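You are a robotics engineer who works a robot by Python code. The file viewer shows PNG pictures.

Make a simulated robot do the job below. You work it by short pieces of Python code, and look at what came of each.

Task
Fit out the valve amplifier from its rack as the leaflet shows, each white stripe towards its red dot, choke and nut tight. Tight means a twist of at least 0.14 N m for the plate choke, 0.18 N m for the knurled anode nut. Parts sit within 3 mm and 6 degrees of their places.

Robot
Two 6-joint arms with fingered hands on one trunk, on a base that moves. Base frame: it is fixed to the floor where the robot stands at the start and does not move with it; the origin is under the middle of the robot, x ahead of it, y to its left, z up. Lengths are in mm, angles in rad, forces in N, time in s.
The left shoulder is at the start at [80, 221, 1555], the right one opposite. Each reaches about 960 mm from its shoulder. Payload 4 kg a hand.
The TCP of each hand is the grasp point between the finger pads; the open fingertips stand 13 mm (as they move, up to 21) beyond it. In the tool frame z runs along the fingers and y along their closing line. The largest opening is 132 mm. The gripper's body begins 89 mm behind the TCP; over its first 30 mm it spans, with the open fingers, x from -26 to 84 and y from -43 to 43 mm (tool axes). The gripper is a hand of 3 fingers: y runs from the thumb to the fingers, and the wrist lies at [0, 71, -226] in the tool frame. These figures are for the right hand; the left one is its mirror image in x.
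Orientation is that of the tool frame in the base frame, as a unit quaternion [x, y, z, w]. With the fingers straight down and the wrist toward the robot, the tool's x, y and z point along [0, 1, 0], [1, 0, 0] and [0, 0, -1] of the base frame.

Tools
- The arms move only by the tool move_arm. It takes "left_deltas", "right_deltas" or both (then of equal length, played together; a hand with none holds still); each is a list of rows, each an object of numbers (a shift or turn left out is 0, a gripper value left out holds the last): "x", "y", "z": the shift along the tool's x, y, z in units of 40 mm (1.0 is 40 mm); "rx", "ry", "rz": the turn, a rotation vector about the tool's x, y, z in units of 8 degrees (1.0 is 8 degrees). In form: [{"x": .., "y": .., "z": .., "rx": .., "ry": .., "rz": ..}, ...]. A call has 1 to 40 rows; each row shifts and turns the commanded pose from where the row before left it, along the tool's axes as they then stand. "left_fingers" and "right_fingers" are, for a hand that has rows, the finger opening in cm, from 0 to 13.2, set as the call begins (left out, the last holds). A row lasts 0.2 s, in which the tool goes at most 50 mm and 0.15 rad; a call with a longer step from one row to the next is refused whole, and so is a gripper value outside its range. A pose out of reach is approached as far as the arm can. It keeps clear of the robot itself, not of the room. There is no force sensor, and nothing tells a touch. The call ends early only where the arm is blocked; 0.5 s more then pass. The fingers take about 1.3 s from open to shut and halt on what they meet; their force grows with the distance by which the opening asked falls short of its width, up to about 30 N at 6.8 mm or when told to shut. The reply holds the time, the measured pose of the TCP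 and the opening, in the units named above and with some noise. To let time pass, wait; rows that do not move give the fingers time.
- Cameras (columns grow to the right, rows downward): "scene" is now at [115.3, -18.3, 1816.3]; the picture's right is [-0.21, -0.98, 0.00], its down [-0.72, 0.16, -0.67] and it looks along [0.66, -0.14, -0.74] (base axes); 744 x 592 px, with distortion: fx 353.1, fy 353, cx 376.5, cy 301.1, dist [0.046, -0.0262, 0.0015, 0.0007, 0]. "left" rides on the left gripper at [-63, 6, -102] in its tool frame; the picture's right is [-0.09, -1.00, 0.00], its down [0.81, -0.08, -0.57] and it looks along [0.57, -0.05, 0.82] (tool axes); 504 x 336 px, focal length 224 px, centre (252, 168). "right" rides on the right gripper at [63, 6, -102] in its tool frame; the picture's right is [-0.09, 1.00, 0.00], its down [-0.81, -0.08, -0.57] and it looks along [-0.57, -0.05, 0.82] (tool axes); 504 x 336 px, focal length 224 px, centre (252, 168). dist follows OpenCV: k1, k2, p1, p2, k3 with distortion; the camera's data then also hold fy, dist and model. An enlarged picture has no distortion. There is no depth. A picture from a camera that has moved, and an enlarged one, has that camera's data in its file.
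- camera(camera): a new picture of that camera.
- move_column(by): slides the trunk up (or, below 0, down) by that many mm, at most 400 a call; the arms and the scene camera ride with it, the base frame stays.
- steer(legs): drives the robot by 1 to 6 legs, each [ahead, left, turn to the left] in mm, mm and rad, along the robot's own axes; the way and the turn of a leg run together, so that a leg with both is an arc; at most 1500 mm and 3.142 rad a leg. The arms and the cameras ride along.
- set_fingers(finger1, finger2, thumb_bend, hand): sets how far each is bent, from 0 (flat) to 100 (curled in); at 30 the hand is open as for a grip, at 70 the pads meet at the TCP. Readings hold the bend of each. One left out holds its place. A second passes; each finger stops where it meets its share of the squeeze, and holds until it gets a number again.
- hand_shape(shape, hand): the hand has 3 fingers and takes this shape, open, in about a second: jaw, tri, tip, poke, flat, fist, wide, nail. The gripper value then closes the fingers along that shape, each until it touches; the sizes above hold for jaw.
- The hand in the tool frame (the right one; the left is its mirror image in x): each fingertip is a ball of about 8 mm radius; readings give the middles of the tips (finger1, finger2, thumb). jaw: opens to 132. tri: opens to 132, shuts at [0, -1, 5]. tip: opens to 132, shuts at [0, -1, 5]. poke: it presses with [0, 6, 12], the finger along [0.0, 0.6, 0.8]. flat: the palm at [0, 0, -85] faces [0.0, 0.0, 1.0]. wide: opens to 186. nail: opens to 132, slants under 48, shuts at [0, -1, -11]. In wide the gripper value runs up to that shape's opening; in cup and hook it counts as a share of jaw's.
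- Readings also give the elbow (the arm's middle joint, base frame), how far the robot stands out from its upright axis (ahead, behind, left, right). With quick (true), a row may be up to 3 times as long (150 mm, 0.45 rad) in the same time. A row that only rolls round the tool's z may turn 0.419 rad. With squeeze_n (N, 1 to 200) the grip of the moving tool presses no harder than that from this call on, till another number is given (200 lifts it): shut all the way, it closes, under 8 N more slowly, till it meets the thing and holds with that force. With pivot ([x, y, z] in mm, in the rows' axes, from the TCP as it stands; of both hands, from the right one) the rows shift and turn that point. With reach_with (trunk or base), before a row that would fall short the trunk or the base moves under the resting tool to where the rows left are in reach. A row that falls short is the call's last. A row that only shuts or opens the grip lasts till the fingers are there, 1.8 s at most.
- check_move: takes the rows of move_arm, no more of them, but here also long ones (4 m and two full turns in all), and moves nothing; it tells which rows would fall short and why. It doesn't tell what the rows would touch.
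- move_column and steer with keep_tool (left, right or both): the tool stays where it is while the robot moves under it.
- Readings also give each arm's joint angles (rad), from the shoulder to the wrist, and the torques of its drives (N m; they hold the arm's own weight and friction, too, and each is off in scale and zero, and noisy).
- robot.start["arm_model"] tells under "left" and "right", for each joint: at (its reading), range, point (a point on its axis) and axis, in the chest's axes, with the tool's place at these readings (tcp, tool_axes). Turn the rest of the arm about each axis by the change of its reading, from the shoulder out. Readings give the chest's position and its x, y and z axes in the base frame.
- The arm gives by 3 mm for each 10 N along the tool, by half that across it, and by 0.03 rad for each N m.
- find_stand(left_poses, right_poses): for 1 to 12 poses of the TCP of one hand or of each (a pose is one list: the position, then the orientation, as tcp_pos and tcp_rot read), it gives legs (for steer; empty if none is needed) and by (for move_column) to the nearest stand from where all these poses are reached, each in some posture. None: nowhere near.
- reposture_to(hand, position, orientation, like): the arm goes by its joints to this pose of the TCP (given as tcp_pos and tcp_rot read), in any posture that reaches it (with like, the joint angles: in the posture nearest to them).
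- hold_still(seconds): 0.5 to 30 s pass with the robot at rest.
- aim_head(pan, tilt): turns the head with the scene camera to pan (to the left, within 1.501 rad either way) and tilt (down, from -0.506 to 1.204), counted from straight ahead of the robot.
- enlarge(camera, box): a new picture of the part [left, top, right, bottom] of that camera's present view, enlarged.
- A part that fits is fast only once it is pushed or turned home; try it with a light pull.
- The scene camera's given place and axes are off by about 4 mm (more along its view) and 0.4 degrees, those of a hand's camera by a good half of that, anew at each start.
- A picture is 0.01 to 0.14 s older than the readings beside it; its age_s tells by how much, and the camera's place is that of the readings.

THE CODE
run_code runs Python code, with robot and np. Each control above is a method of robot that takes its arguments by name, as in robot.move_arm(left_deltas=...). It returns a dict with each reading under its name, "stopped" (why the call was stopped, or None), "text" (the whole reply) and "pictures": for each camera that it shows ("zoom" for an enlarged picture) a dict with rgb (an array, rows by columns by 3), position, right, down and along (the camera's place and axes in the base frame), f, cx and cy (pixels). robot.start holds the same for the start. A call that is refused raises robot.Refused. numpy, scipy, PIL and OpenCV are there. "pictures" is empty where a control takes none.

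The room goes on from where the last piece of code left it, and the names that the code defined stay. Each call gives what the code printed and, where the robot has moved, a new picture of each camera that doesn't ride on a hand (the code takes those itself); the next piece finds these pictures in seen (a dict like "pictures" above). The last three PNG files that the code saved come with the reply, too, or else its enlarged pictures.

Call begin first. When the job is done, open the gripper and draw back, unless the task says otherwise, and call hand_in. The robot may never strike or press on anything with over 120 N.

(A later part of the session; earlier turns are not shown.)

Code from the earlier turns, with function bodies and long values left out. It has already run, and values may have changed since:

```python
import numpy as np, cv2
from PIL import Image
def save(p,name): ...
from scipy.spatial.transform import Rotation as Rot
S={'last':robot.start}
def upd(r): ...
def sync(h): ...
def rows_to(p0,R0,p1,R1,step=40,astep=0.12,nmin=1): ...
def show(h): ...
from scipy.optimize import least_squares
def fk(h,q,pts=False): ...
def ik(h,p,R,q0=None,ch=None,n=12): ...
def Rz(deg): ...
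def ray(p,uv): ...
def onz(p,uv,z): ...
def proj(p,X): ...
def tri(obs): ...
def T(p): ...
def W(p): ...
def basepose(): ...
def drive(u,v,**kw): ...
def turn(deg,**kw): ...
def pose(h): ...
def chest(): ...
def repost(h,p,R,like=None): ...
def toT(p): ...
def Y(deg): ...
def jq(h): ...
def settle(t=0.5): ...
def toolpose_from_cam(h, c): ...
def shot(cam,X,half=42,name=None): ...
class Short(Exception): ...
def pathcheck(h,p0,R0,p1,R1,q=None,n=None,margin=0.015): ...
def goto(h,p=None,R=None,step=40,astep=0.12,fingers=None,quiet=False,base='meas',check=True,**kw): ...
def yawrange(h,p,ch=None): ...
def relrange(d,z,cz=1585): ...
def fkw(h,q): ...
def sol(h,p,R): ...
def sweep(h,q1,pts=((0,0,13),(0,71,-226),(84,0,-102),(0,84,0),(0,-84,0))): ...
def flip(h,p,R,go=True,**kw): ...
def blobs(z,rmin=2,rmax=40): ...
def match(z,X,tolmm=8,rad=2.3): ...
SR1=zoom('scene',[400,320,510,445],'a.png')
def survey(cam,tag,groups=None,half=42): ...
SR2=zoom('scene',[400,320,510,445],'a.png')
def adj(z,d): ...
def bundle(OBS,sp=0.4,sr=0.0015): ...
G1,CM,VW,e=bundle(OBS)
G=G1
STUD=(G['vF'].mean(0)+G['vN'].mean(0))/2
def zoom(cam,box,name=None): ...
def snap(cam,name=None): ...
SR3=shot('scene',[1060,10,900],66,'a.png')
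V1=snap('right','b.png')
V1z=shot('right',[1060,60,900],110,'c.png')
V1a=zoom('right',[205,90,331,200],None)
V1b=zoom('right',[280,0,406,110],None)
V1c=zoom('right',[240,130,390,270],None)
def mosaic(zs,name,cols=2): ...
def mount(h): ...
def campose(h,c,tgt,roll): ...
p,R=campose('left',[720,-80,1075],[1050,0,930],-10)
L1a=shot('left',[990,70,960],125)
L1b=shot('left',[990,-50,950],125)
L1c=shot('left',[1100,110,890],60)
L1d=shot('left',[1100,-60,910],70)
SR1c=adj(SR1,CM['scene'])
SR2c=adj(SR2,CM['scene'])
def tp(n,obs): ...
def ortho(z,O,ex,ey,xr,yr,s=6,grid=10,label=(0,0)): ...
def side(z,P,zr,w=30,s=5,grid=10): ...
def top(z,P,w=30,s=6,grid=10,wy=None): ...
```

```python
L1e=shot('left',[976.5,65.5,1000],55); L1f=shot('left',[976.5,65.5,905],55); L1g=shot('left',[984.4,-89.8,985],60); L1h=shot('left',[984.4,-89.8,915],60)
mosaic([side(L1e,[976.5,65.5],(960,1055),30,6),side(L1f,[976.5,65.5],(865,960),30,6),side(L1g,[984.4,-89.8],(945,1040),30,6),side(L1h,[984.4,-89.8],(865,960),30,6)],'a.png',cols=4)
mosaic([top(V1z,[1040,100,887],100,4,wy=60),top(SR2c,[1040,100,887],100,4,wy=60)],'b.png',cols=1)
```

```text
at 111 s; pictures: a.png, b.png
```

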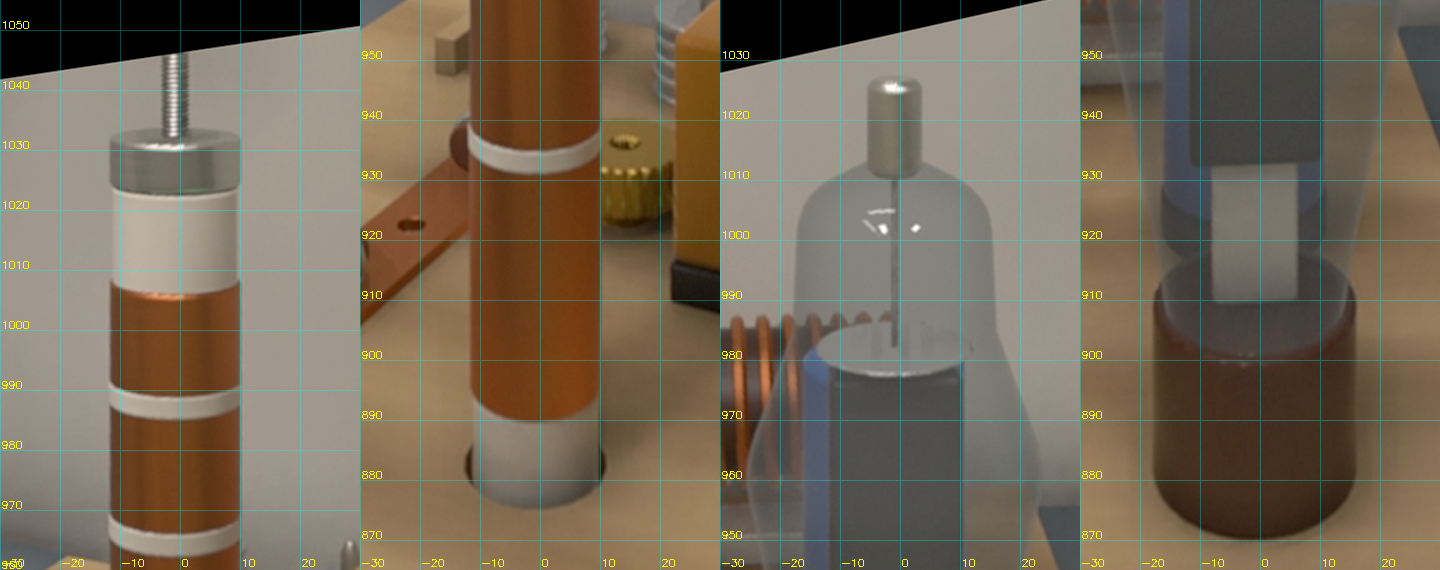

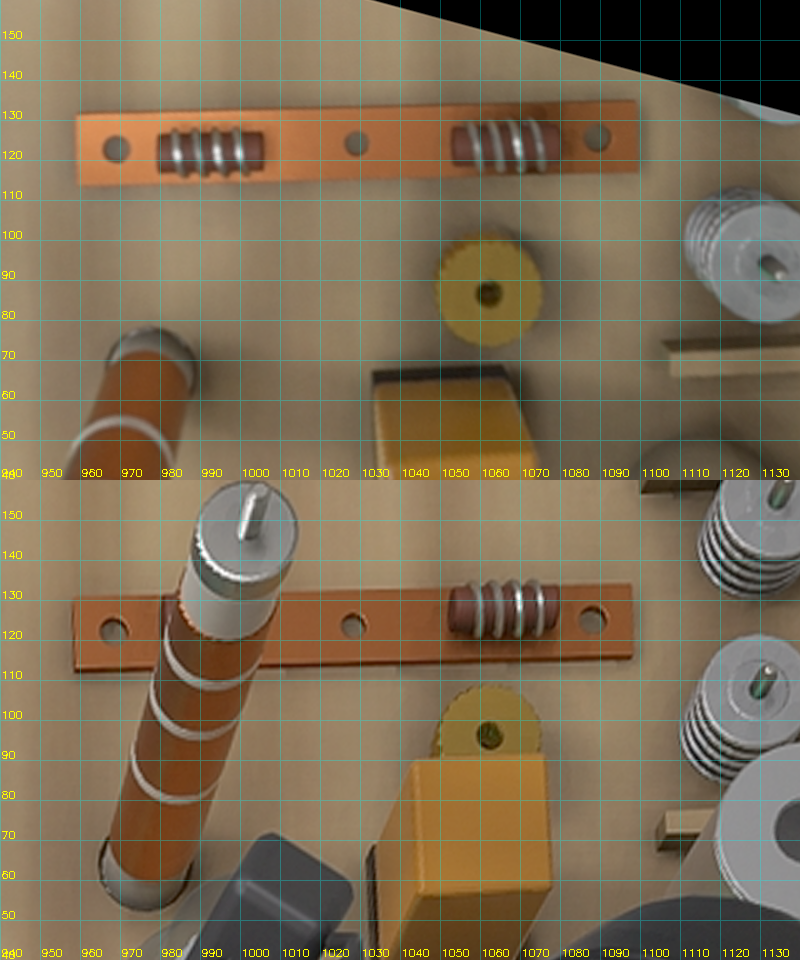

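```python
def grip(h,w,n=1,squeeze=None,quiet=False):
    kw={} if squeeze is None else dict(squeeze_n=squeeze)
    r=upd(robot.move_arm(**{h+'_deltas':[{}]*n,h+'_fingers':w/10},**kw))
    if not quiet: print('w',r[h+'_grip_width'],'bend',r[h+'_bend'],'tips',r[h+'_fingertips'],r['stopped'])
    return r
goto('right',[976,60,1110],Y(0))
pics=[]
for shp in ['jaw','tri','tip','nail']:
    r=upd(robot.hand_shape(shape=shp,hand='right')); print(shp)
    for w in [60,35,22,8,0]:
        grip('right',w)
        if w==22: pics.append(side(shot('left',[976,60,1140],90),[976,60],(1080,1210),60,3))
mosaic(pics,'a.png',cols=4)
```

```text
right t 111.9 pos [ 975.    60.  1108.7] z [ 0.003 -0.003 -1.   ] y [ 1.    -0.003  0.003] w 131.8 stop None
jaw
w 58.8 bend [52.0, 52.0, 52.0] tips [[12.5, 38.5, 5.9], [-11.8, 37.9, 6.0], [-0.2, -38.8, 3.3]] None
w 33.1 bend [60.0, 60.0, 60.0] tips [[11.5, 25.6, 5.2], [-11.4, 24.4, 4.6], [0.0, -24.8, 4.4]] None
w 20.3 bend [66.0, 66.0, 64.0] tips [[11.3, 15.8, 3.4], [-11.5, 16.3, 3.7], [0.0, -16.5, 2.7]] None
w 7.6 bend [68.0, 68.0, 67.0] tips [[11.9, 11.5, 5.0], [-11.7, 11.3, 5.4], [0.5, -11.8, 3.7]] None
w 0.2 bend [74.0, 74.0, 76.0] tips [[12.3, 0.0, 3.0], [-12.7, -0.6, 3.0], [0.3, 0.5, -0.4]] None
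tri
w 58.9 bend [52.0, 52.0, 52.0] tips [[11.2, 37.8, 6.4], [-12.3, 38.6, 6.2], [-0.2, -38.9, 3.8]] None
w 34.7 bend [61.0, 61.0, 60.0] tips [[12.0, 22.8, 4.2], [-12.2, 23.1, 4.4], [0.5, -23.3, 2.3]] None
w 19.6 bend [65.0, 65.0, 64.0] tips [[11.2, 17.0, 5.2], [-12.2, 17.1, 5.2], [0.0, -17.7, 4.1]] None
w 6.2 bend [69.0, 69.0, 68.0] tips [[12.4, 10.1, 5.5], [-12.1, 9.7, 4.6], [0.4, -11.0, 4.4]] None
w 0.1 bend [73.0, 73.0, 76.0] tips [[12.3, 1.0, 3.1], [-12.2, 1.0, 2.4], [0.0, -0.9, -0.3]] None
tip
w 55.7 bend [53.0, 53.0, 53.0] tips [[12.9, 36.4, 5.2], [-11.8, 35.8, 5.2], [-0.2, -36.8, 3.5]] None
w 33.5 bend [60.0, 60.0, 60.0] tips [[10.8, 25.2, 4.5], [-11.8, 25.1, 5.9], [0.0, -26.1, 3.6]] None
w 20.5 bend [66.0, 66.0, 65.0] tips [[11.8, 16.3, 3.8], [-12.0, 16.2, 4.0], [0.8, -13.5, 2.2]] None
w 8.4 bend [68.0, 68.0, 67.0] tips [[11.5, 10.8, 4.7], [-11.9, 11.0, 5.1], [0.3, -11.1, 2.2]] None
w 0.0 bend [73.0, 73.0, 73.0] tips [[11.8, 0.6, 4.1], [-12.3, 0.7, 3.6], [0.2, -2.1, 1.5]] None
nail
w 59.6 bend [59.0, 59.0, 48.0] tips [[12.0, 29.3, -2.8], [-12.5, 30.2, -2.6], [-0.7, -26.4, -4.7]] None
w 34.1 bend [64.0, 64.0, 48.0] tips [[12.2, 25.2, -10.9], [-12.4, 25.2, -10.6], [-0.3, -27.1, -11.6]] None
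w 21.7 bend [69.0, 69.0, 48.0] tips [[11.7, 19.1, -10.7], [-11.9, 19.4, -10.2], [0.0, -19.5, -11.5]] None
w 7.2 bend [73.0, 73.0, 55.0] tips [[12.1, 11.5, -10.9], [-12.2, 11.9, -11.4], [0.1, -12.6, -12.6]] None
w 0.0 bend [78.0, 78.0, 63.0] tips [[12.4, 1.5, -13.4], [-11.9, 1.7, -13.7], [-0.2, 0.9, -16.4]] None
at 141 s; pictures: scene, a.png
```

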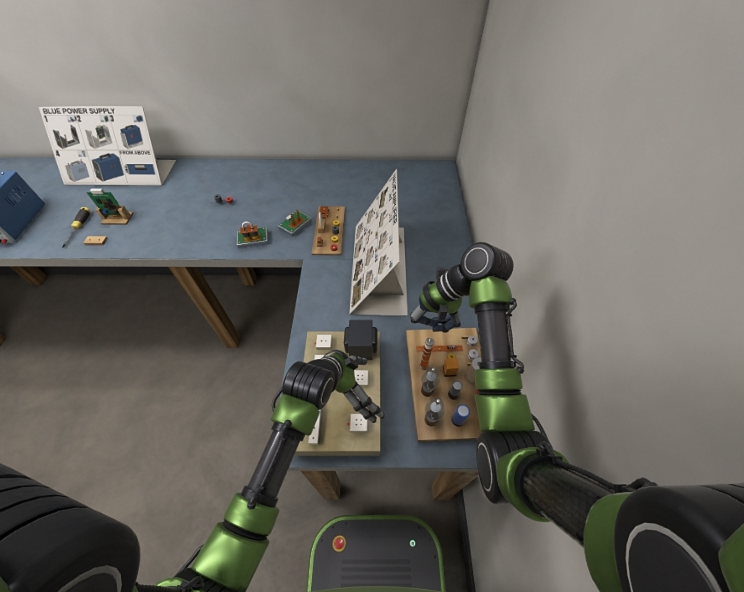

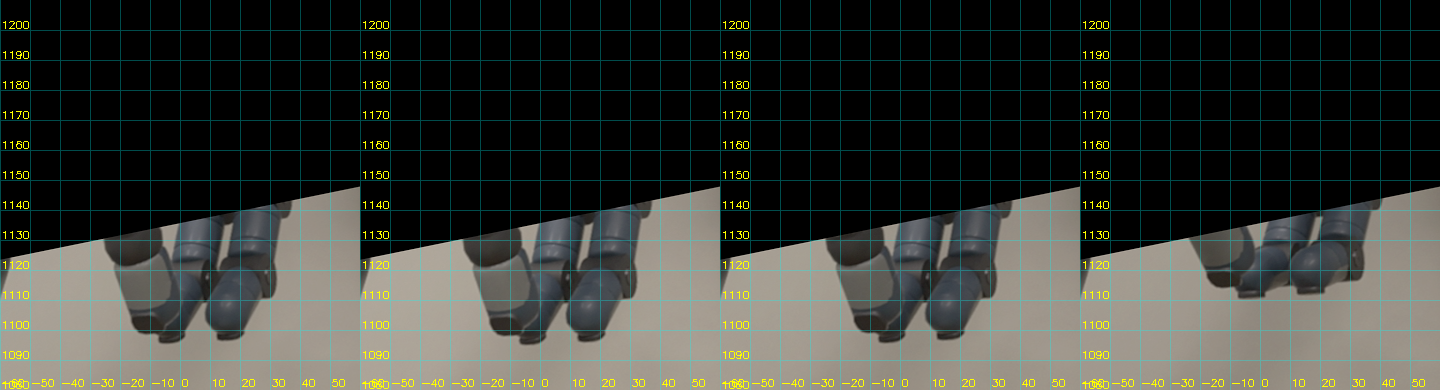

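```python
goto('right',[960,20,1120],Y(-65))
p,R=campose('left',[700,-90,1130],[960,20,1100],-10); goto('left',p,R); settle(0.5)
pics=[]
for shp,w in [('jaw',60),('jaw',30),('jaw',10),('nail',45),('nail',28),('nail',16)]:
    if S['last']['right_shape']!=shp: r=upd(robot.hand_shape(shape=shp,hand='right'))
    grip('right',w)
    p,R=pose('right'); z=shot('left',p+[0,0,45],110)
    pics.append(ortho(z,p,R.apply([0,1,0]),[0,0,1],(-60,60),(-20,110),4))
mosaic(pics,'a.png',cols=3)
```

```text
right t 144.0 pos [ 960.8   21.7 1120.9] z [-0.005 -0.004 -1.   ] y [ 0.427 -0.904  0.001] w 0.0 stop None
left t 145.3 pos [ 809.7  -44.  1113.8] z [ 0.729  0.205 -0.653] y [ 0.353 -0.93   0.102] w 131.9 stop None
w 59.8 bend [52.0, 52.0, 52.0] tips [[12.6, 37.3, 5.0], [-12.0, 38.4, 5.2], [-0.6, -38.4, 4.3]] None
w 30.6 bend [62.0, 61.0, 61.0] tips [[12.7, 21.7, 4.5], [-11.8, 23.3, 5.0], [-0.4, -23.0, 3.7]] None
w 8.9 bend [71.0, 71.0, 68.0] tips [[12.5, 7.7, 2.8], [-12.2, 8.9, 2.9], [-0.2, -8.0, 2.0]] None
w 44.7 bend [60.0, 60.0, 48.0] tips [[12.2, 31.8, -10.9], [-11.3, 31.5, -10.8], [-0.2, -30.9, -11.6]] None
w 27.5 bend [67.0, 67.0, 48.0] tips [[12.1, 20.8, -11.1], [-12.4, 20.7, -10.7], [0.2, -21.5, -12.6]] None
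w 15.8 bend [71.0, 71.0, 51.0] tips [[11.9, 15.1, -10.8], [-11.7, 16.5, -11.0], [-0.2, -16.0, -11.7]] None
at 158 s; pictures: scene, a.png
```

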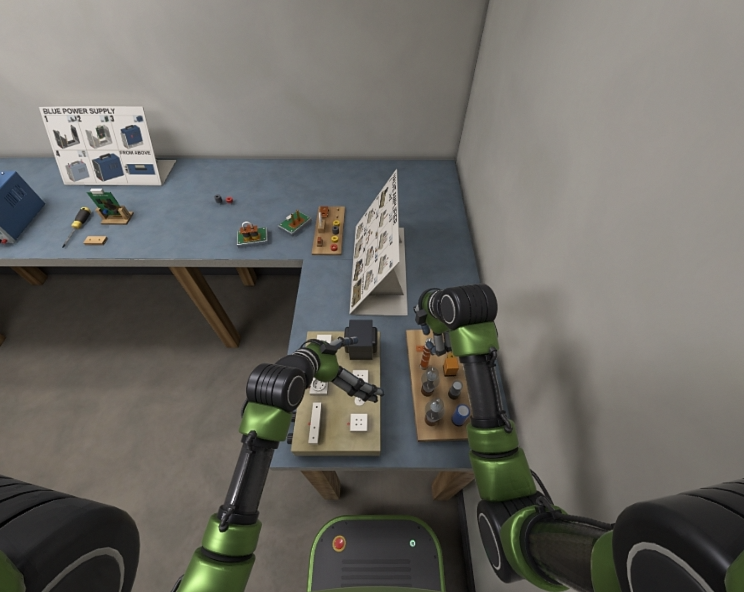

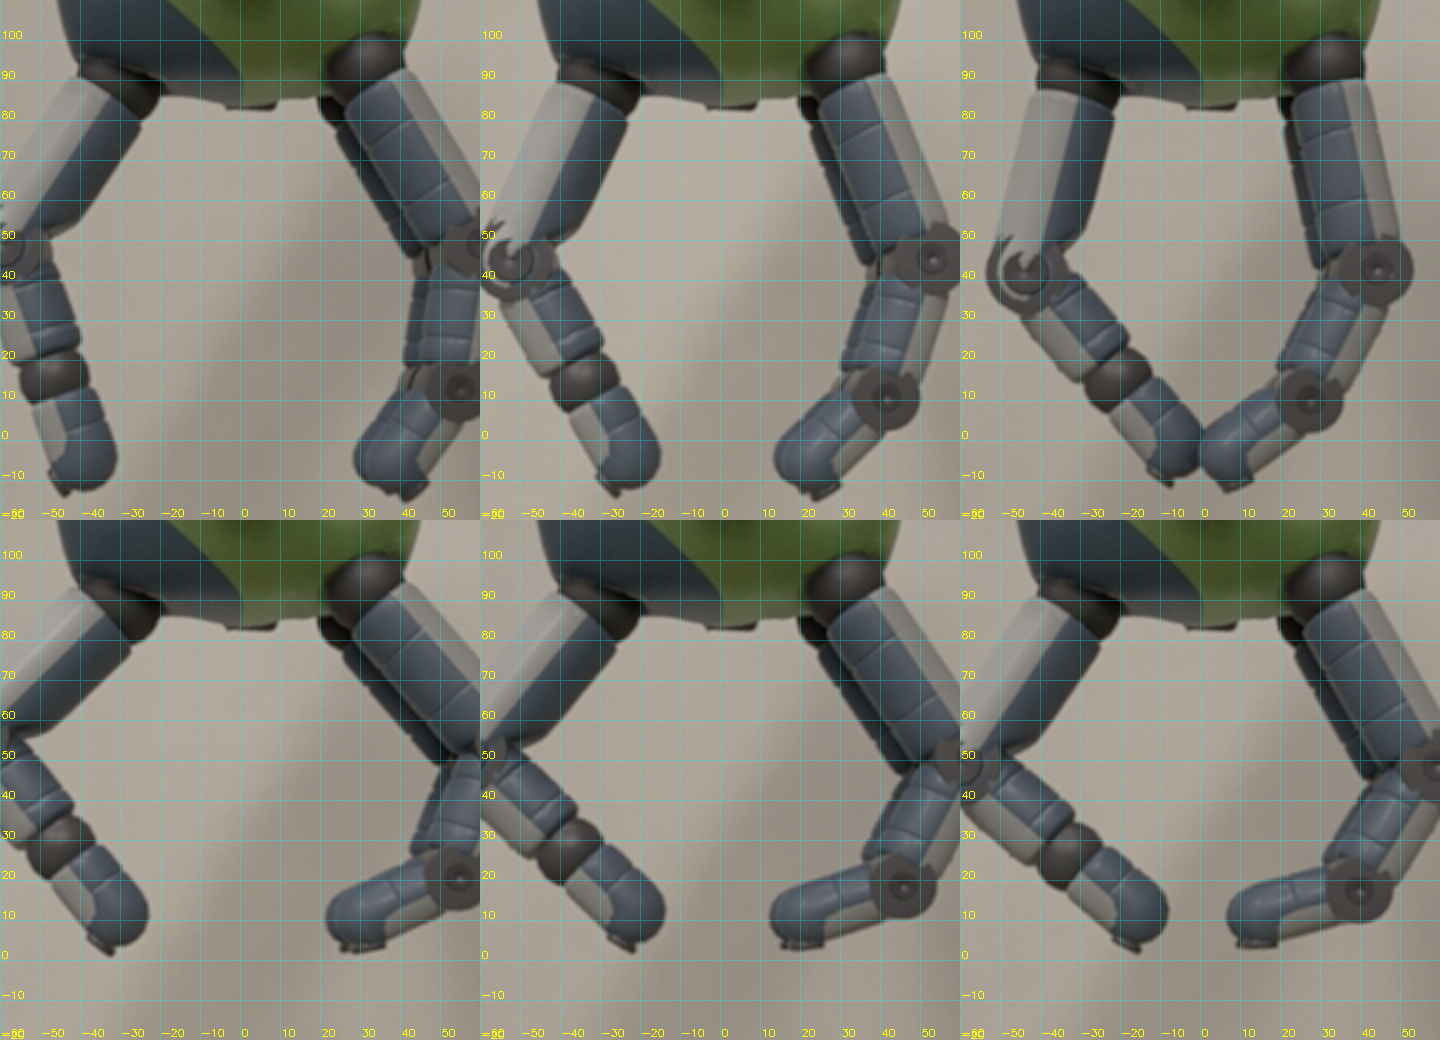

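```python
r=upd(robot.hand_shape(shape='jaw',hand='right')); grip('right',50)
p,R=campose('left',[700,-60,1100],[976,65,990],-10); goto('left',p,R)
CH=np.array([976.3,66.0,1031.5])
goto('right',[CH[0]-1.8,CH[1],1110],Y(0),quiet=True); goto('right',[CH[0]-1.8,CH[1],1050],Y(0),step=15); settle(1.0); show('right')
a=shot('right',CH,50); b=shot('left',CH+[0,0,5],45)
mosaic([top(a,CH,25,10,5),side(b,CH,(1010,1060),25,10,5)],'a.png')
```

```text
w 49.1 bend [55.0, 55.0, 55.0] tips [[12.5, 32.4, 5.2], [-12.5, 32.2, 5.5], [0.2, -34.6, 4.2]] None
left t 162.8 pos [ 803.4  -13.  1051.6] z [ 0.572  0.147 -0.807] y [ 0.388 -0.915  0.108] w 131.9 stop None
right t 166.7 pos [ 973.3   66.1 1048.9] z [-0.007 -0.002 -1.   ] y [ 1.     0.004 -0.007] w 49.4 stop None
right t 167.7 pos [ 973.4   66.3 1049.2] z [-0.007 -0.002 -1.   ] y [ 1.     0.004 -0.007] w 49.4 stop None
at 168 s; pictures: scene, a.png
```

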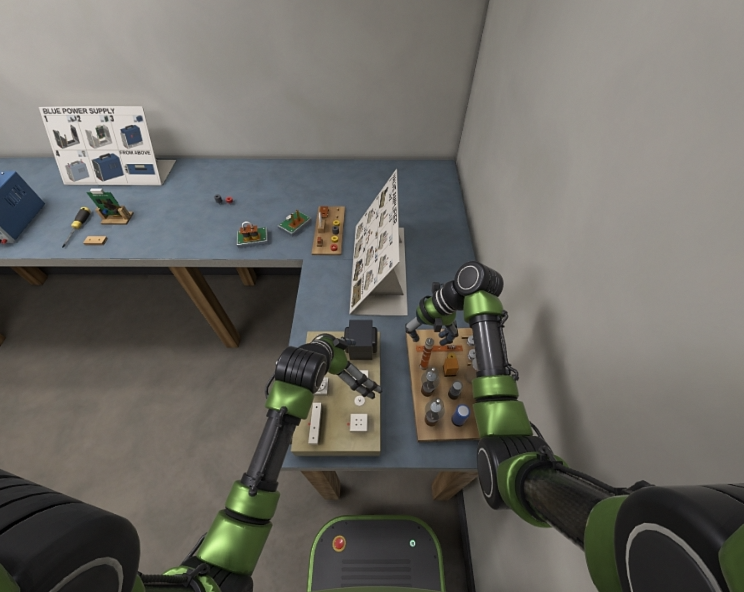

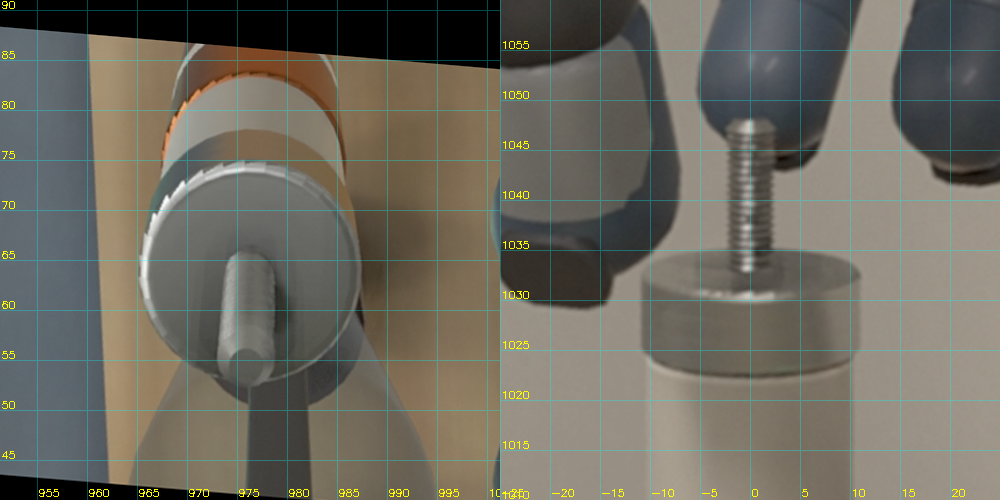

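```python
goto('right',[974.4,65.2,1017],Y(0),step=10); settle(0.5); show('right')
a=shot('right',CH-[0,0,15],70); b=shot('left',CH-[0,0,15],55)
grip('right',0,squeeze=25); settle(0.5); show('right'); print(S['last']['right_fingertips'])
c=shot('right',CH-[0,0,15],70); d=shot('left',CH-[0,0,15],55)
mosaic([a,b,c,d],'a.png')
```

```text
right t 169.0 pos [ 975.7   65.1 1017.9] z [ 0.004  0.002 -1.   ] y [1.    0.006 0.004] w 49.4 stop None
right t 169.5 pos [ 975.4   65.1 1018.1] z [ 0.004  0.005 -1.   ] y [1.    0.006 0.004] w 49.4 stop None
w 14.7 bend [66.0, 67.0, 66.0] tips [[11.1, 15.7, 4.6], [-12.7, 13.2, 3.8], [-0.2, -14.3, 3.3]] None
right t 172.6 pos [ 974.8   64.7 1017.9] z [ 0.005  0.003 -1.   ] y [1.    0.006 0.005] w 14.7 stop None
[[11.1, 15.7, 4.6], [-12.7, 13.2, 3.8], [-0.2, -14.3, 3.3]]
at 173 s; pictures: scene, a.png
```

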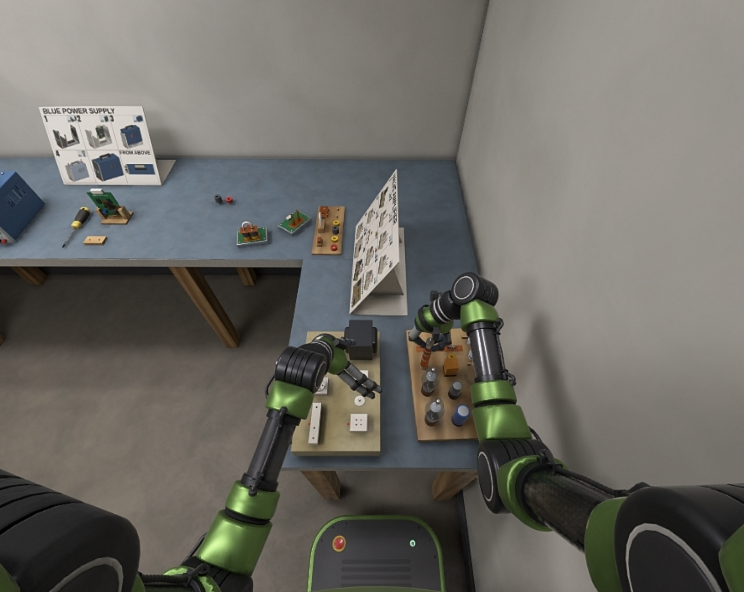

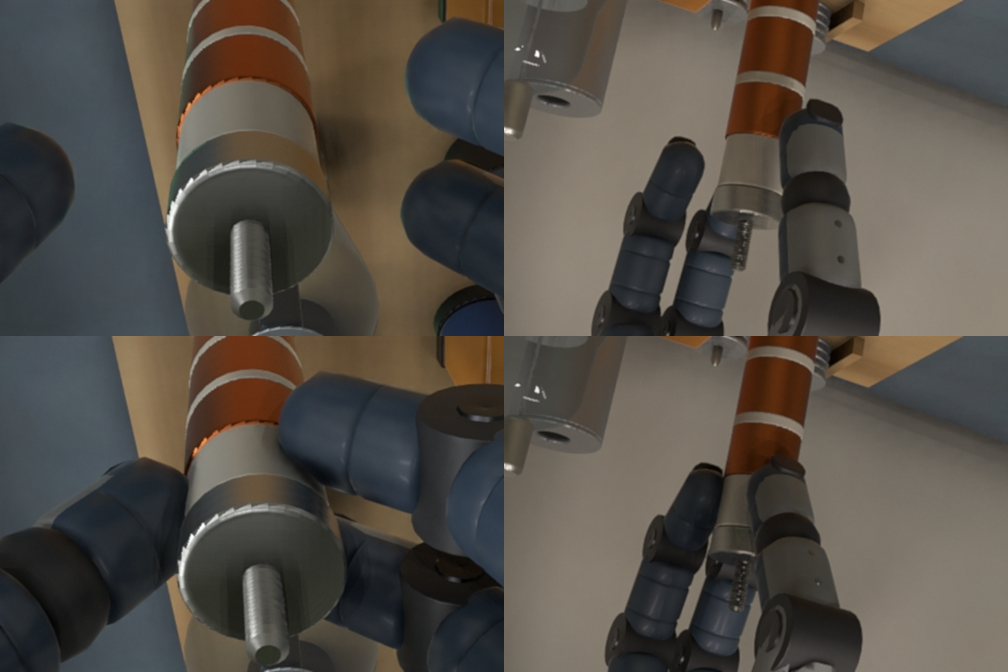

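```python
def nudge(h,d=(0,0,0),rv=(0,0,0),step=10,astep=0.1,pivot=None,quiet=False,n=None,**kw):
    """relative move of the commanded pose; d and rv (deg) in table frame; pivot in tool frame"""
    p0,R0=pose(h); d=np.array(d,float); rv=np.radians(np.array(rv,float))
    n=n or max(1,int(np.ceil(np.linalg.norm(d)/step)),int(np.ceil(np.linalg.norm(rv)/astep)))
    rows=[];R=R0; rl=R0.inv().apply(rv)/n
    for i in range(n):
        dl=R.inv().apply(d/n)/40; dr=np.degrees(rl)/8
        rows.append(dict(x=float(dl[0]),y=float(dl[1]),z=float(dl[2]),rx=float(dr[0]),ry=float(dr[1]),rz=float(dr[2]))); R=R*Rot.from_rotvec(rl)
    if pivot is not None: kw['pivot']=[float(v) for v in pivot]
    while rows:
        r=upd(robot.move_arm(**{h+'_deltas':rows[:40]},**kw)); rows=rows[40:]
        bad=[l for l in r['text'].split('\n') if 'out of reach' in l or 'short' in l or 'blocked' in l]
        if r['stopped'] or bad:
            show(h); raise Short(str(r['stopped'])+' '+str(bad))
    if not quiet: show(h)
    return r
print(pathcheck('right',*pose('right'),pose('right')[0]+[0,0,90],Y(0)))
nudge('right',[0,0,15],step=4); nudge('right',[0,0,30],step=8); settle(0.5)
a=shot('left',[976,66,905],60); b=shot('scene',[976,66,905],62)
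mosaic([side(a,[976,66],(870,950),30,7),side(b,[976,66],(870,950),30,7)],'a.png')
```

```text
(array([-0.02290274,  0.29573241,  0.        ,  1.66665227,  0.73282422, -1.85063016,  1.85239767]), 'ok')
right t 174.5 pos [ 974.7   65.  1032.3] z [ 0.004  0.005 -1.   ] y [1.    0.006 0.004] w 14.7 stop None
right t 175.8 pos [ 974.6   65.7 1061.3] z [ 0.004  0.005 -1.   ] y [1.    0.006 0.004] w 14.7 stop None
at 176 s; pictures: scene, a.png
```

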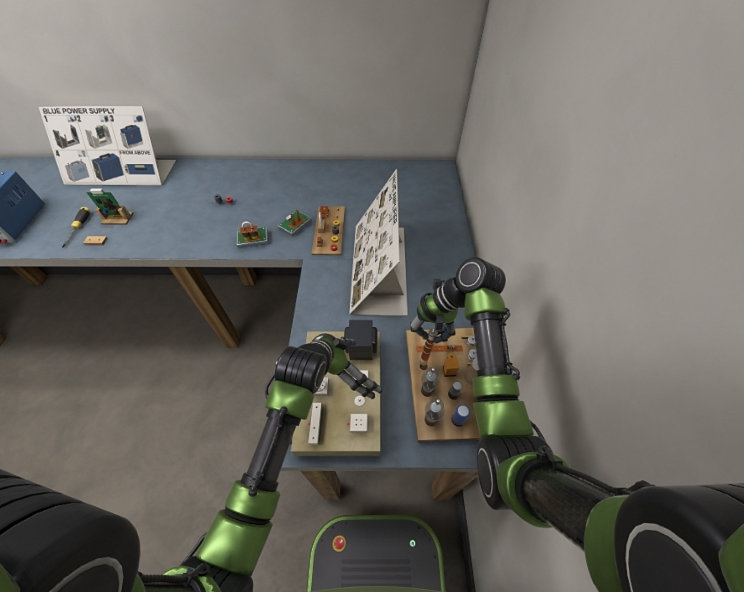

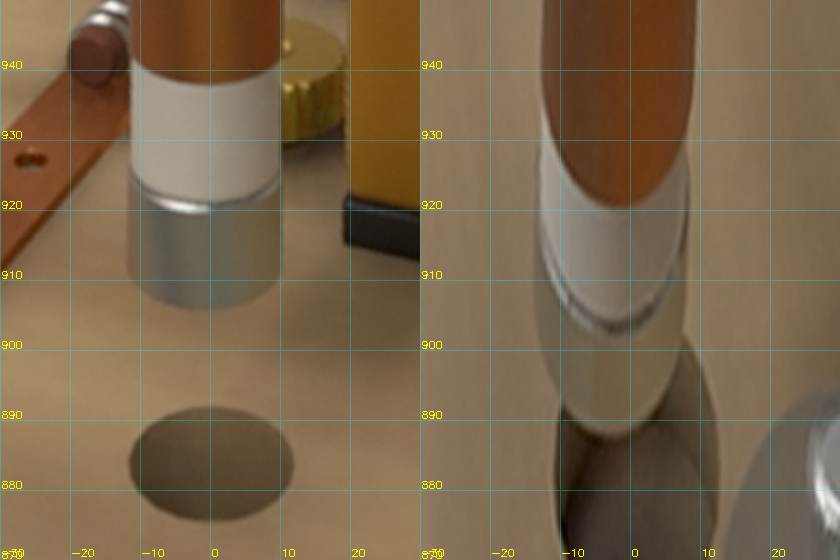

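```python
p,R=campose('left',[560,-110,1010],[794,-51,940],-10); print(p,R.apply([0,0,1]),R.apply([0,1,0]))
goto('left',p+[0,0,60],R,quiet=True); goto('left',p,R); settle(1.0)
def loc(cam,groups=None,half=42,verbose=True,tol=4):
    """refine this camera's pose on the socket holes; returns offset d for adj"""
    c=snap(cam); Wd,Hd=(744,592) if cam=='scene' else (504,336); ob=[]
    items=[]
    for k in (groups or G):
        if k=='coil': items+= [(k,[0]),(k,[1,2])]
        else: items.append((k,list(range(len(G[k])))))
    for k,idx in items:
        X=G[k][idx]; m=X.mean(0)
        if (m-c['position'])@c['along']<30: continue
        uv=proj(c,m)
        if not(5<uv[0]<Wd-5 and 5<uv[1]<Hd-5): continue
        z=shot(cam,m,half if cam!='scene' else 62)
        for i,b in match(z,X,tolmm=tol).items(): ob.append((z,X[i],b[:2],k))
    def f(d):
        return np.r_[np.concatenate([(proj(adj(z,d),X)-uv)/0.4 for z,X,uv,k in ob]) if ob else [],d[:3]/0.7,d[3:]/0.002]
    s=least_squares(f,np.zeros(6),loss='soft_l1',x_scale=[1,1,1,.003,.003,.003])
    e=[np.linalg.norm(proj(adj(z,s.x),X)-uv) for z,X,uv,k in ob]
    if verbose: print(cam,'holes',{k:sum(o[3]==k for o in ob) for k in G if any(o[3]==k for o in ob)},'err',np.round(np.percentile(e,[50,100]),2) if e else None,'d',s.x.round(4))
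    return s.x
dl=loc('left'); ds=loc('scene')
a=adj(shot('left',STUD-[0,0,10],42),dl); b=adj(shot('scene',STUD-[0,0,10],62),ds)
mosaic([side(a,STUD,(900,950),25,10,5),side(b,STUD,(900,950),25,10,5)],'a.png'); snap('left','b.png');
```

```text
[670.02597517 -82.99926543 970.32324205] [ 0.6344348   0.05995755 -0.7706475 ] [ 0.22201081 -0.96911431  0.10737161]
Traceback (most recent call last):
  File "code37", line 3, in <module>
    goto('left',p+[0,0,60],R,quiet=True); goto('left',p,R); settle(1.0)
    ~~~~^^^^^^^^^^^^^^^^^^^^^^^^^^^^^^^^
  File "code18", line 19, in goto
    if q is None: raise Short('precheck '+msg)
                  ^^^^^^^^^^^^^^^^^^^^^^^^^^^^
Short: precheck no ik at 1.00 from [ 0.08 -0.31  0.    2.    0.44 -0.97 -2.77]
at 176 s; pictures: none, as the robot has not moved
```

```python
def loc(cam,groups=None,half=42,verbose=True,tol=4):
    c=snap(cam); Wd,Hd=(744,592) if cam=='scene' else (504,336); ob=[]
    items=[]
    for k in (groups or G):
        if k=='coil': items+= [(k,[0]),(k,[1,2])]
        else: items.append((k,list(range(len(G[k])))))
    for k,idx in items:
        X=G[k][idx]; m=X.mean(0)
        if (m-c['position'])@c['along']<30: continue
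        uv=proj(c,m)
        if not(5<uv[0]<Wd-5 and 5<uv[1]<Hd-5): continue
        z=shot(cam,m,half if cam!='scene' else 62)
        for i,b in match(z,X,tolmm=tol).items(): ob.append((z,X[i],b[:2],k))
    def f(d):
        return np.r_[np.concatenate([(proj(adj(z,d),X)-uv)/0.4 for z,X,uv,k in ob]) if ob else [],d[:3]/0.7,d[3:]/0.002]
    s=least_squares(f,np.zeros(6),loss='soft_l1',x_scale=[1,1,1,.003,.003,.003])
    e=[np.linalg.norm(proj(adj(z,s.x),X)-uv) for z,X,uv,k in ob]
    if verbose: print(cam,'holes',{k:sum(o[3]==k for o in ob) for k in G if any(o[3]==k for o in ob)},'err',np.round(np.percentile(e,[50,100]),2) if e else None,'d',s.x.round(4))
    return s.x
def tips(h,p,R):
    return p+R.apply(np.array([[12,74,5],[-12,74,5],[0,-75,4]],float))
def options(c,tgt,rolls=(0,-10,-20,-30,-45,-60,10,20)):
    for roll in rolls:
        p,R=campose('left',c,tgt,roll); q,msg=pathcheck('left',*pose('left'),p,R)
        print(roll,p.round(),'tips',tips('left',p,R).round().tolist(),None if q is None else q.round(2),msg)
options([560,-140,1010],[794,-51,940],(0,-10,-20,-30))
options([560,-90,1010],[794,-51,940],(-20,-30,-45))
```

```text
0 [666. -99. 971.] tips [[699.0, -167.0, 971.0], [681.0, -171.0, 955.0], [647.0, -27.0, 973.0]] None no ik at 1.00 from [ 0.12 -0.41  0.    1.92  0.56 -0.69 -2.98]
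-10 [ 666. -100.  971.] tips [[703.0, -165.0, 983.0], [686.0, -173.0, 968.0], [644.0, -29.0, 960.0]] None no ik at 1.00 from [ 0.13 -0.37  0.    1.91  0.48 -0.82 -2.83]
-20 [ 667. -101.  972.] tips [[705.0, -162.0, 995.0], [689.0, -172.0, 981.0], [642.0, -34.0, 948.0]] [ 0.3  -0.34  0.    1.84  0.57 -1.   -2.91] ok
-30 [ 667. -102.  972.] tips [[706.0, -156.0, 1007.0], [692.0, -170.0, 993.0], [642.0, -41.0, 937.0]] [ 0.31 -0.28  0.    1.8   0.5  -1.14 -2.76] ok
-20 [672. -73. 970.] tips [[698.0, -140.0, 994.0], [680.0, -147.0, 979.0], [661.0, -3.0, 947.0]] None no ik at 1.00 from [ 0.13 -0.22  0.    1.81  0.5  -1.03 -2.86]
-30 [672. -74. 970.] tips [[700.0, -135.0, 1005.0], [684.0, -145.0, 992.0], [658.0, -9.0, 935.0]] [ 0.25 -0.14  0.    1.68  0.53 -1.22 -2.88] ok
-45 [673. -76. 971.] tips [[703.0, -123.0, 1021.0], [688.0, -138.0, 1010.0], [656.0, -22.0, 921.0]] [ 0.25 -0.04  0.    1.57  0.46 -1.39 -2.69] ok
at 176 s; pictures: none, as the robot has not moved
```

```python
p,R=campose('left',[545,-140,1018],[794,-51,945],-22); print(tips('left',p,R).round())
OBSP1=(p,R)
goto('left',p+[0,0,60],R,quiet=True); goto('left',p,R); settle(1.0)
dl=loc('left'); ds=loc('scene')
a=adj(shot('left',STUD-[0,0,10],42),dl); b=adj(shot('scene',STUD-[0,0,10],62),ds)
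mosaic([side(a,STUD,(900,950),25,10,5),side(b,STUD,(900,950),25,10,5)],'a.png'); snap('left','b.png');
```

```text
[[ 690. -164. 1006.]
 [ 675. -175.  992.]
 [ 629.  -37.  954.]]
left t 179.2 pos [ 651.4 -102.4  980.2] z [ 0.678  0.014 -0.735] y [ 0.349 -0.886  0.305] w 131.9 stop None
left holes {'coil': 3, 'vF': 4, 'vN': 4} err [0.12 0.39] d [-0.1672  1.3516  0.7961  0.001  -0.002   0.    ]
scene holes {'cap': 2, 'relay': 3, 'drv': 4, 'coil': 1, 'vF': 4, 'vN': 4} err [0.16 0.3 ] d [-0.2006  0.0136 -0.0433  0.      0.0002  0.    ]
at 180 s; pictures: scene, a.png, b.png
```

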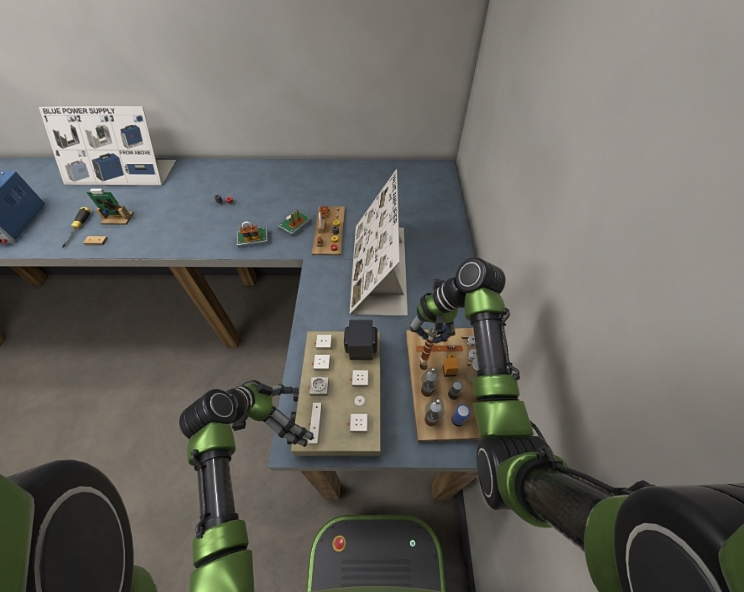

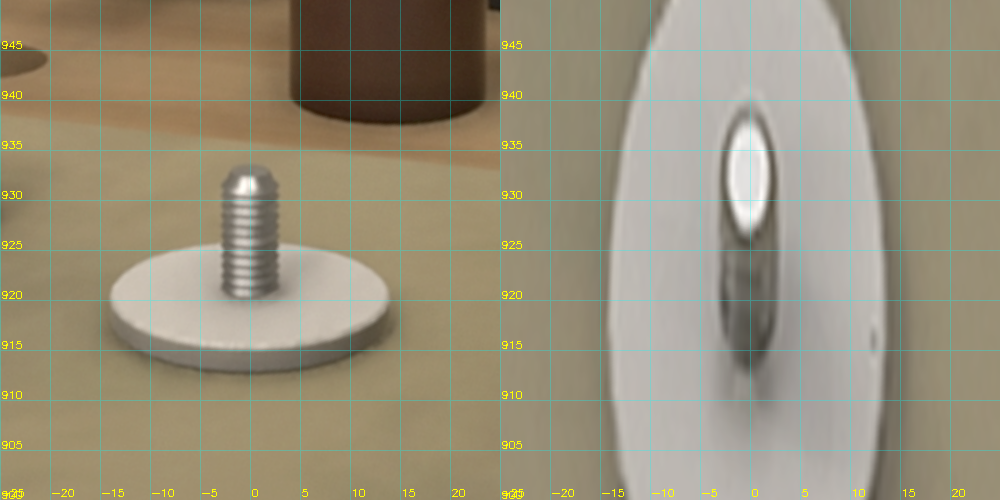

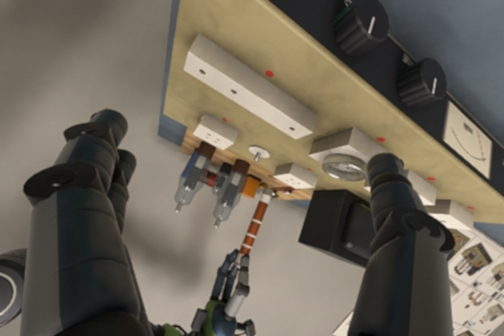

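```python
STUD=np.array([794.0,-51.3,932.8])
goto('right',[974.5,65.5,1108],Y(0),step=15,quiet=True); goto('right',[885,55,1108],Y(10),step=20,quiet=True)
goto('right',STUD*[1,1,0]+[0,0,1108]-Y(30).apply([0,1.8,0]),Y(30),step=20); goto('right',STUD*[1,1,0]+[0,0,1090]-Y(30).apply([0,1.8,0]),Y(30),step=8); settle(1.0); show('right'); print(jq('right'))
def edges(z,P,zc,r,dz=2,win=3.0,s=12):
    """silhouette of an upright cylinder near P at height zc: returns (centre offset, width, lateral axis)"""
    d=np.array(P[:2],float)-z['position'][:2]; d/=np.linalg.norm(d); ex=np.array([d[1],-d[0],0]); w=r+win+2
    im=ortho(z,[P[0],P[1],0],ex,[0,0,1],(-w,w),(zc-dz,zc+dz),s,0).astype(float).mean(0)
    g=np.linalg.norm(np.gradient(cv2.GaussianBlur(im[None],(0,0),1.5)[0],axis=0),axis=1); xs=-w+(np.arange(len(g))+.5)/s
    best=None
    for i in np.where(abs(xs+r)<win)[0]:
        for j in np.where(abs(xs-xs[i]-2*r)<0.6)[0]:
            sc=np.sqrt(g[i]*g[j])
            if best is None or sc>best[0]: best=(sc,i,j)
    def sub(i):
        a=max(i-3,0); ww=g[a:i+4]**2; return (xs[a:i+4]*ww).sum()/ww.sum()
    xl,xr=sub(best[1]),sub(best[2])
    return (xl+xr)/2,xr-xl,ex
def axis_at(views,P,zc,r,**kw):
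    A=[];b=[];ws=[]
    for z in views:
        c,w,ex=edges(z,P,zc,r,**kw); A.append(ex[:2]); b.append(c); ws.append(round(w,2))
    o=np.linalg.lstsq(np.array(A),np.array(b),rcond=None)[0]; print('z',zc,'off',o.round(2),'lat',np.round(b,2),'w',ws); return o
dl=loc('left'); ds=loc('scene')
a=adj(shot('left',STUD+[0,0,12],42),dl); b=adj(shot('scene',STUD+[0,0,50],62),ds); a2=adj(shot('left',STUD+[0,0,110],50),dl)
mosaic([side(a,STUD,(915,975),25,9,5),side(a2,STUD,(1015,1075),25,9,5),side(b,STUD,(900,1080),80,3,10)],'a.png',cols=3)
axis_at([a,b],STUD,962,11); axis_at([a2,b],STUD,1030,11,win=5);
```

```text
right t 185.1 pos [ 791.1  -52.2 1106.1] z [ 0.007  0.006 -1.   ] y [0.866 0.5   0.009] w 13.5 stop None
right t 186.4 pos [ 793.6  -53.9 1089.2] z [-0.004 -0.005 -1.   ] y [ 0.865  0.502 -0.006] w 13.5 stop None
right t 187.4 pos [ 793.7  -53.8 1089.2] z [-0.004 -0.005 -1.   ] y [ 0.865  0.502 -0.006] w 13.5 stop None
[-0.475, 0.19, 0.0, 1.761, 0.747, -1.887, 1.796]
left holes {'coil': 3, 'vF': 4, 'vN': 4} err [0.17 0.38] d [-0.0949  1.3623  0.6608  0.0011 -0.0023 -0.0001]
scene holes {'cap': 2, 'relay': 3, 'drv': 4, 'coil': 1, 'vN': 4} err [0.15 0.37] d [ 0.0708  0.1529 -0.2546  0.0002 -0.      0.0001]
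z 962 off [ 0.79 -0.26] lat [0.51 0.75] w [np.float64(21.14), np.float64(21.3)]
z 1030 off [1.06 0.17] lat [0.2  1.08] w [np.float64(21.67), np.float64(21.28)]
at 187 s; pictures: scene, a.png
```

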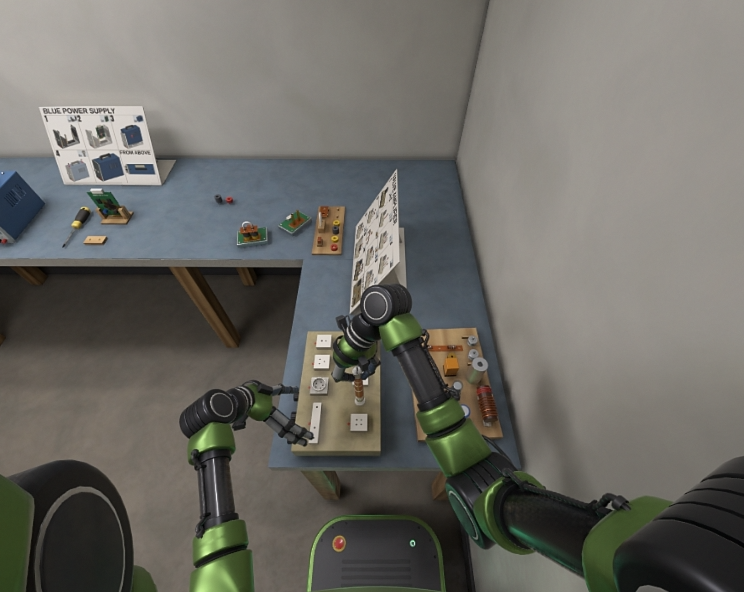

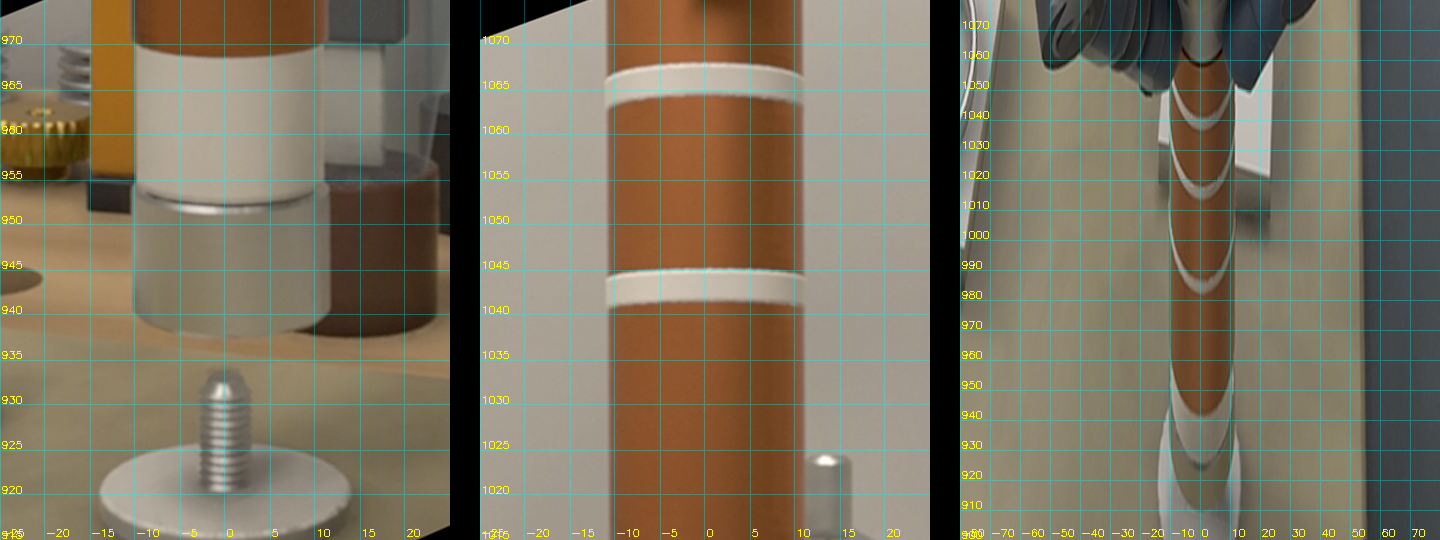

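```python
def choke_axis(z0=962,z1=1030,save_=None,full=False):
    dl=loc('left',['coil','vF','vN'],verbose=False); ds=loc('scene',['drv','coil','vN','cap'],verbose=False)
    a=adj(shot('left',STUD*[1,1,0]+[0,0,z0-17],42),dl); b=adj(shot('scene',STUD+[0,0,50],62),ds); a2=adj(shot('left',STUD*[1,1,0]+[0,0,z1+5],50),dl)
    o0=axis_at([a,b],STUD,z0,10.7); o1=axis_at([a2,b],STUD,z1,10.7,win=4); t=(o1-o0)/(z1-z0)
    if save_: mosaic([side(a,STUD,(910,970),25,9,5),side(b,STUD,(900,1080),80,3,10)],save_)
    print('tilt deg',np.degrees(t).round(2)); return o0,t
nudge('right',[-1.28,-0.52,0],[0.36,-0.23,0]); settle(1.0); o,t=choke_axis()
PV=[0.5,2.5,0]
nudge('right',rv=[0,0,-35],pivot=PV); settle(1.0); o,t=choke_axis()
nudge('right',rv=[0,0,-35],pivot=PV); settle(1.0); o,t=choke_axis(); print(jq('right'))
nudge('right',rv=[0,0,70],pivot=PV); settle(1.0); o,t=choke_axis()
```

```text
right t 188.4 pos [ 791.7  -53.2 1090. ] z [ 0.001  0.002 -1.   ] y [0.866 0.5   0.002] w 13.5 stop None
z 962 off [0.07 0.72] lat [-0.66  0.16] w [np.float64(20.65), np.float64(20.75)]
z 1030 off [0.2  0.45] lat [-0.36  0.26] w [np.float64(21.74), np.float64(21.03)]
tilt deg [ 0.11 -0.23]
right t 191.3 pos [ 792.   -52.  1089.1] z [-0.001  0.001 -1.   ] y [ 0.996 -0.084 -0.002] w 13.5 stop None
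z 962 off [0.71 0.95] lat [-0.65  0.83] w [np.float64(20.62), np.float64(20.74)]
z 1030 off [0.85 0.82] lat [-0.48  0.95] w [np.float64(21.67), np.float64(20.94)]
tilt deg [ 0.12 -0.11]
right t 194.2 pos [ 791.9  -49.7 1090.1] z [ 0.004  0.    -1.   ] y [ 0.765 -0.644  0.003] w 13.5 stop None
z 962 off [2.07 0.34] lat [0.38 2.09] w [np.float64(20.88), np.float64(20.83)]
z 1030 off [3.66 1.26] lat [0.05 3.79] w [np.float64(21.59), np.float64(22.0)]
tilt deg [1.34 0.77]
[-0.595, 0.03, 0.0, 1.963, 0.173, -1.316, 2.887]
right t 198.3 pos [ 791.   -53.1 1091.4] z [ 0.002  0.004 -1.   ] y [0.867 0.497 0.003] w 13.5 stop None
z 962 off [1.03 1.12] lat [-0.71  1.17] w [np.float64(20.62), np.float64(20.78)]
z 1030 off [0.76 0.65] lat [-0.36  0.84] w [np.float64(21.71), np.float64(20.97)]
tilt deg [-0.23 -0.39]
at 199 s; pictures: scene, 637_zoom.png, 639_zoom.png, 641_zoom.png
```

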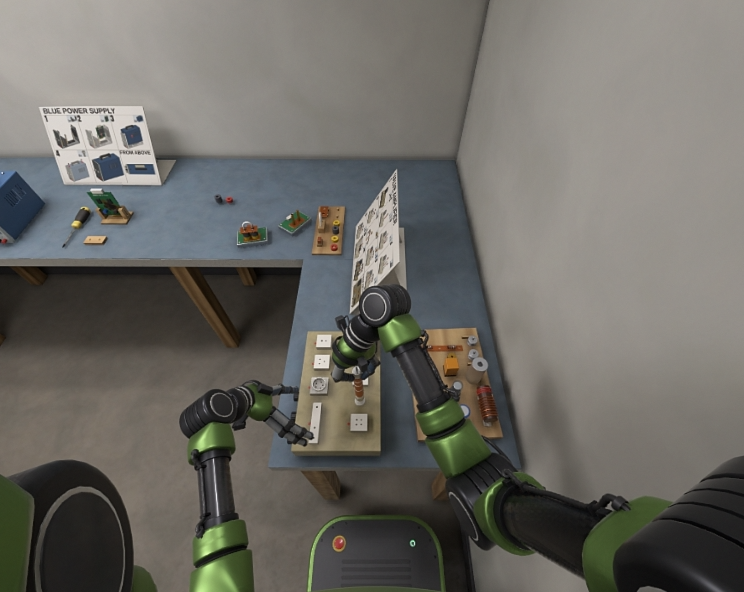

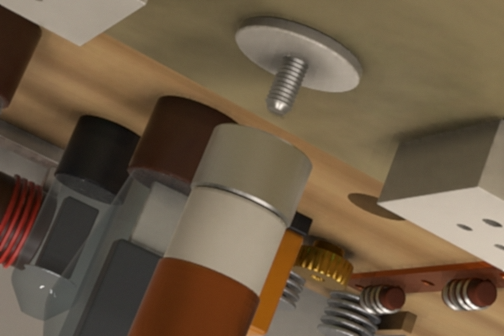

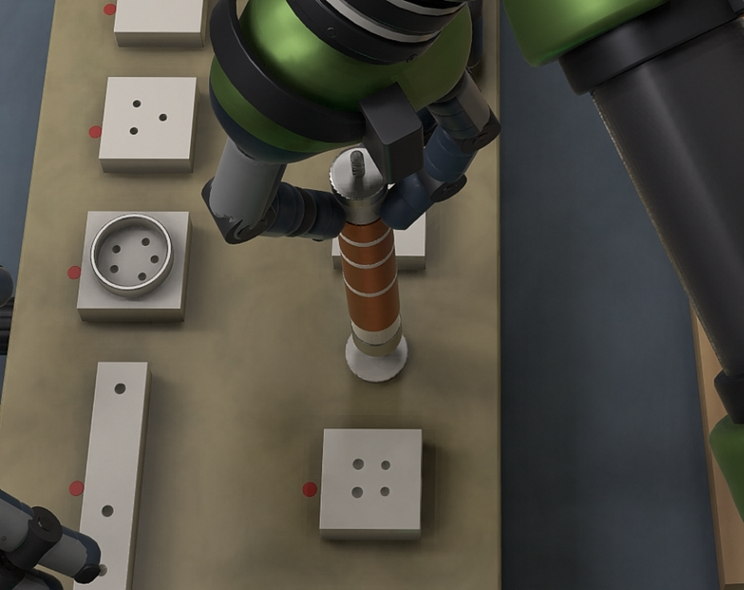

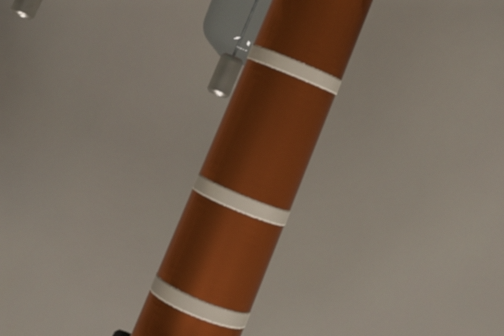

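```python
def ring_z(dl=None):
    dl=loc('left',['coil','vF','vN'],verbose=False) if dl is None else dl
    z=adj(shot('left',STUD*[1,1,0]+[0,0,1035],50),dl)
    d=STUD[:2]-z['position'][:2]; d/=np.linalg.norm(d); ex=np.array([d[1],-d[0],0]); O=np.r_[STUD[:2]-10.8*d,0]
    im=ortho(z,O,ex,[0,0,1],(-3,3),(1012,1050),12,0).astype(float).mean(1)[:,2]; zs=1050-(np.arange(len(im))+.5)/12
    th=(im.max()+np.median(im))/2; m=im>th; i=np.argmax(im); a=i
    while a>0 and m[a-1]: a-=1
    b=i
    while b<len(m)-1 and m[b+1]: b+=1
    return (zs[a]+zs[b])/2
z_ring0=ring_z(); print(z_ring0,pose('right')[0])
o,t=choke_axis(save_='a.png')
nudge('right',[-0.9,-0.9,-6],[-0.2,0.15,0]); settle(1.0); o,t=choke_axis(z0=957,save_='b.png'); print(ring_z())
```

```text
1042.7083333333335 [ 791.23486995  -53.08437227 1091.4       ]
z 962 off [1.02 1.12] lat [-0.71  1.16] w [np.float64(20.62), np.float64(20.77)]
z 1030 off [0.76 0.66] lat [-0.36  0.84] w [np.float64(21.71), np.float64(20.97)]
tilt deg [-0.23 -0.39]
right t 199.8 pos [ 791.9  -54.3 1083.7] z [ 0.002  0.004 -1.   ] y [0.867 0.497 0.003] w 13.5 stop None
z 957 off [ 0.16 -0.16] lat [0.2  0.13] w [np.float64(20.94), np.float64(21.21)]
z 1030 off [-0.02 -0.33] lat [ 0.3  -0.06] w [np.float64(21.75), np.float64(21.31)]
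tilt deg [-0.14 -0.13]
1036.6666666666665
at 201 s; pictures: scene, a.png, b.png
```

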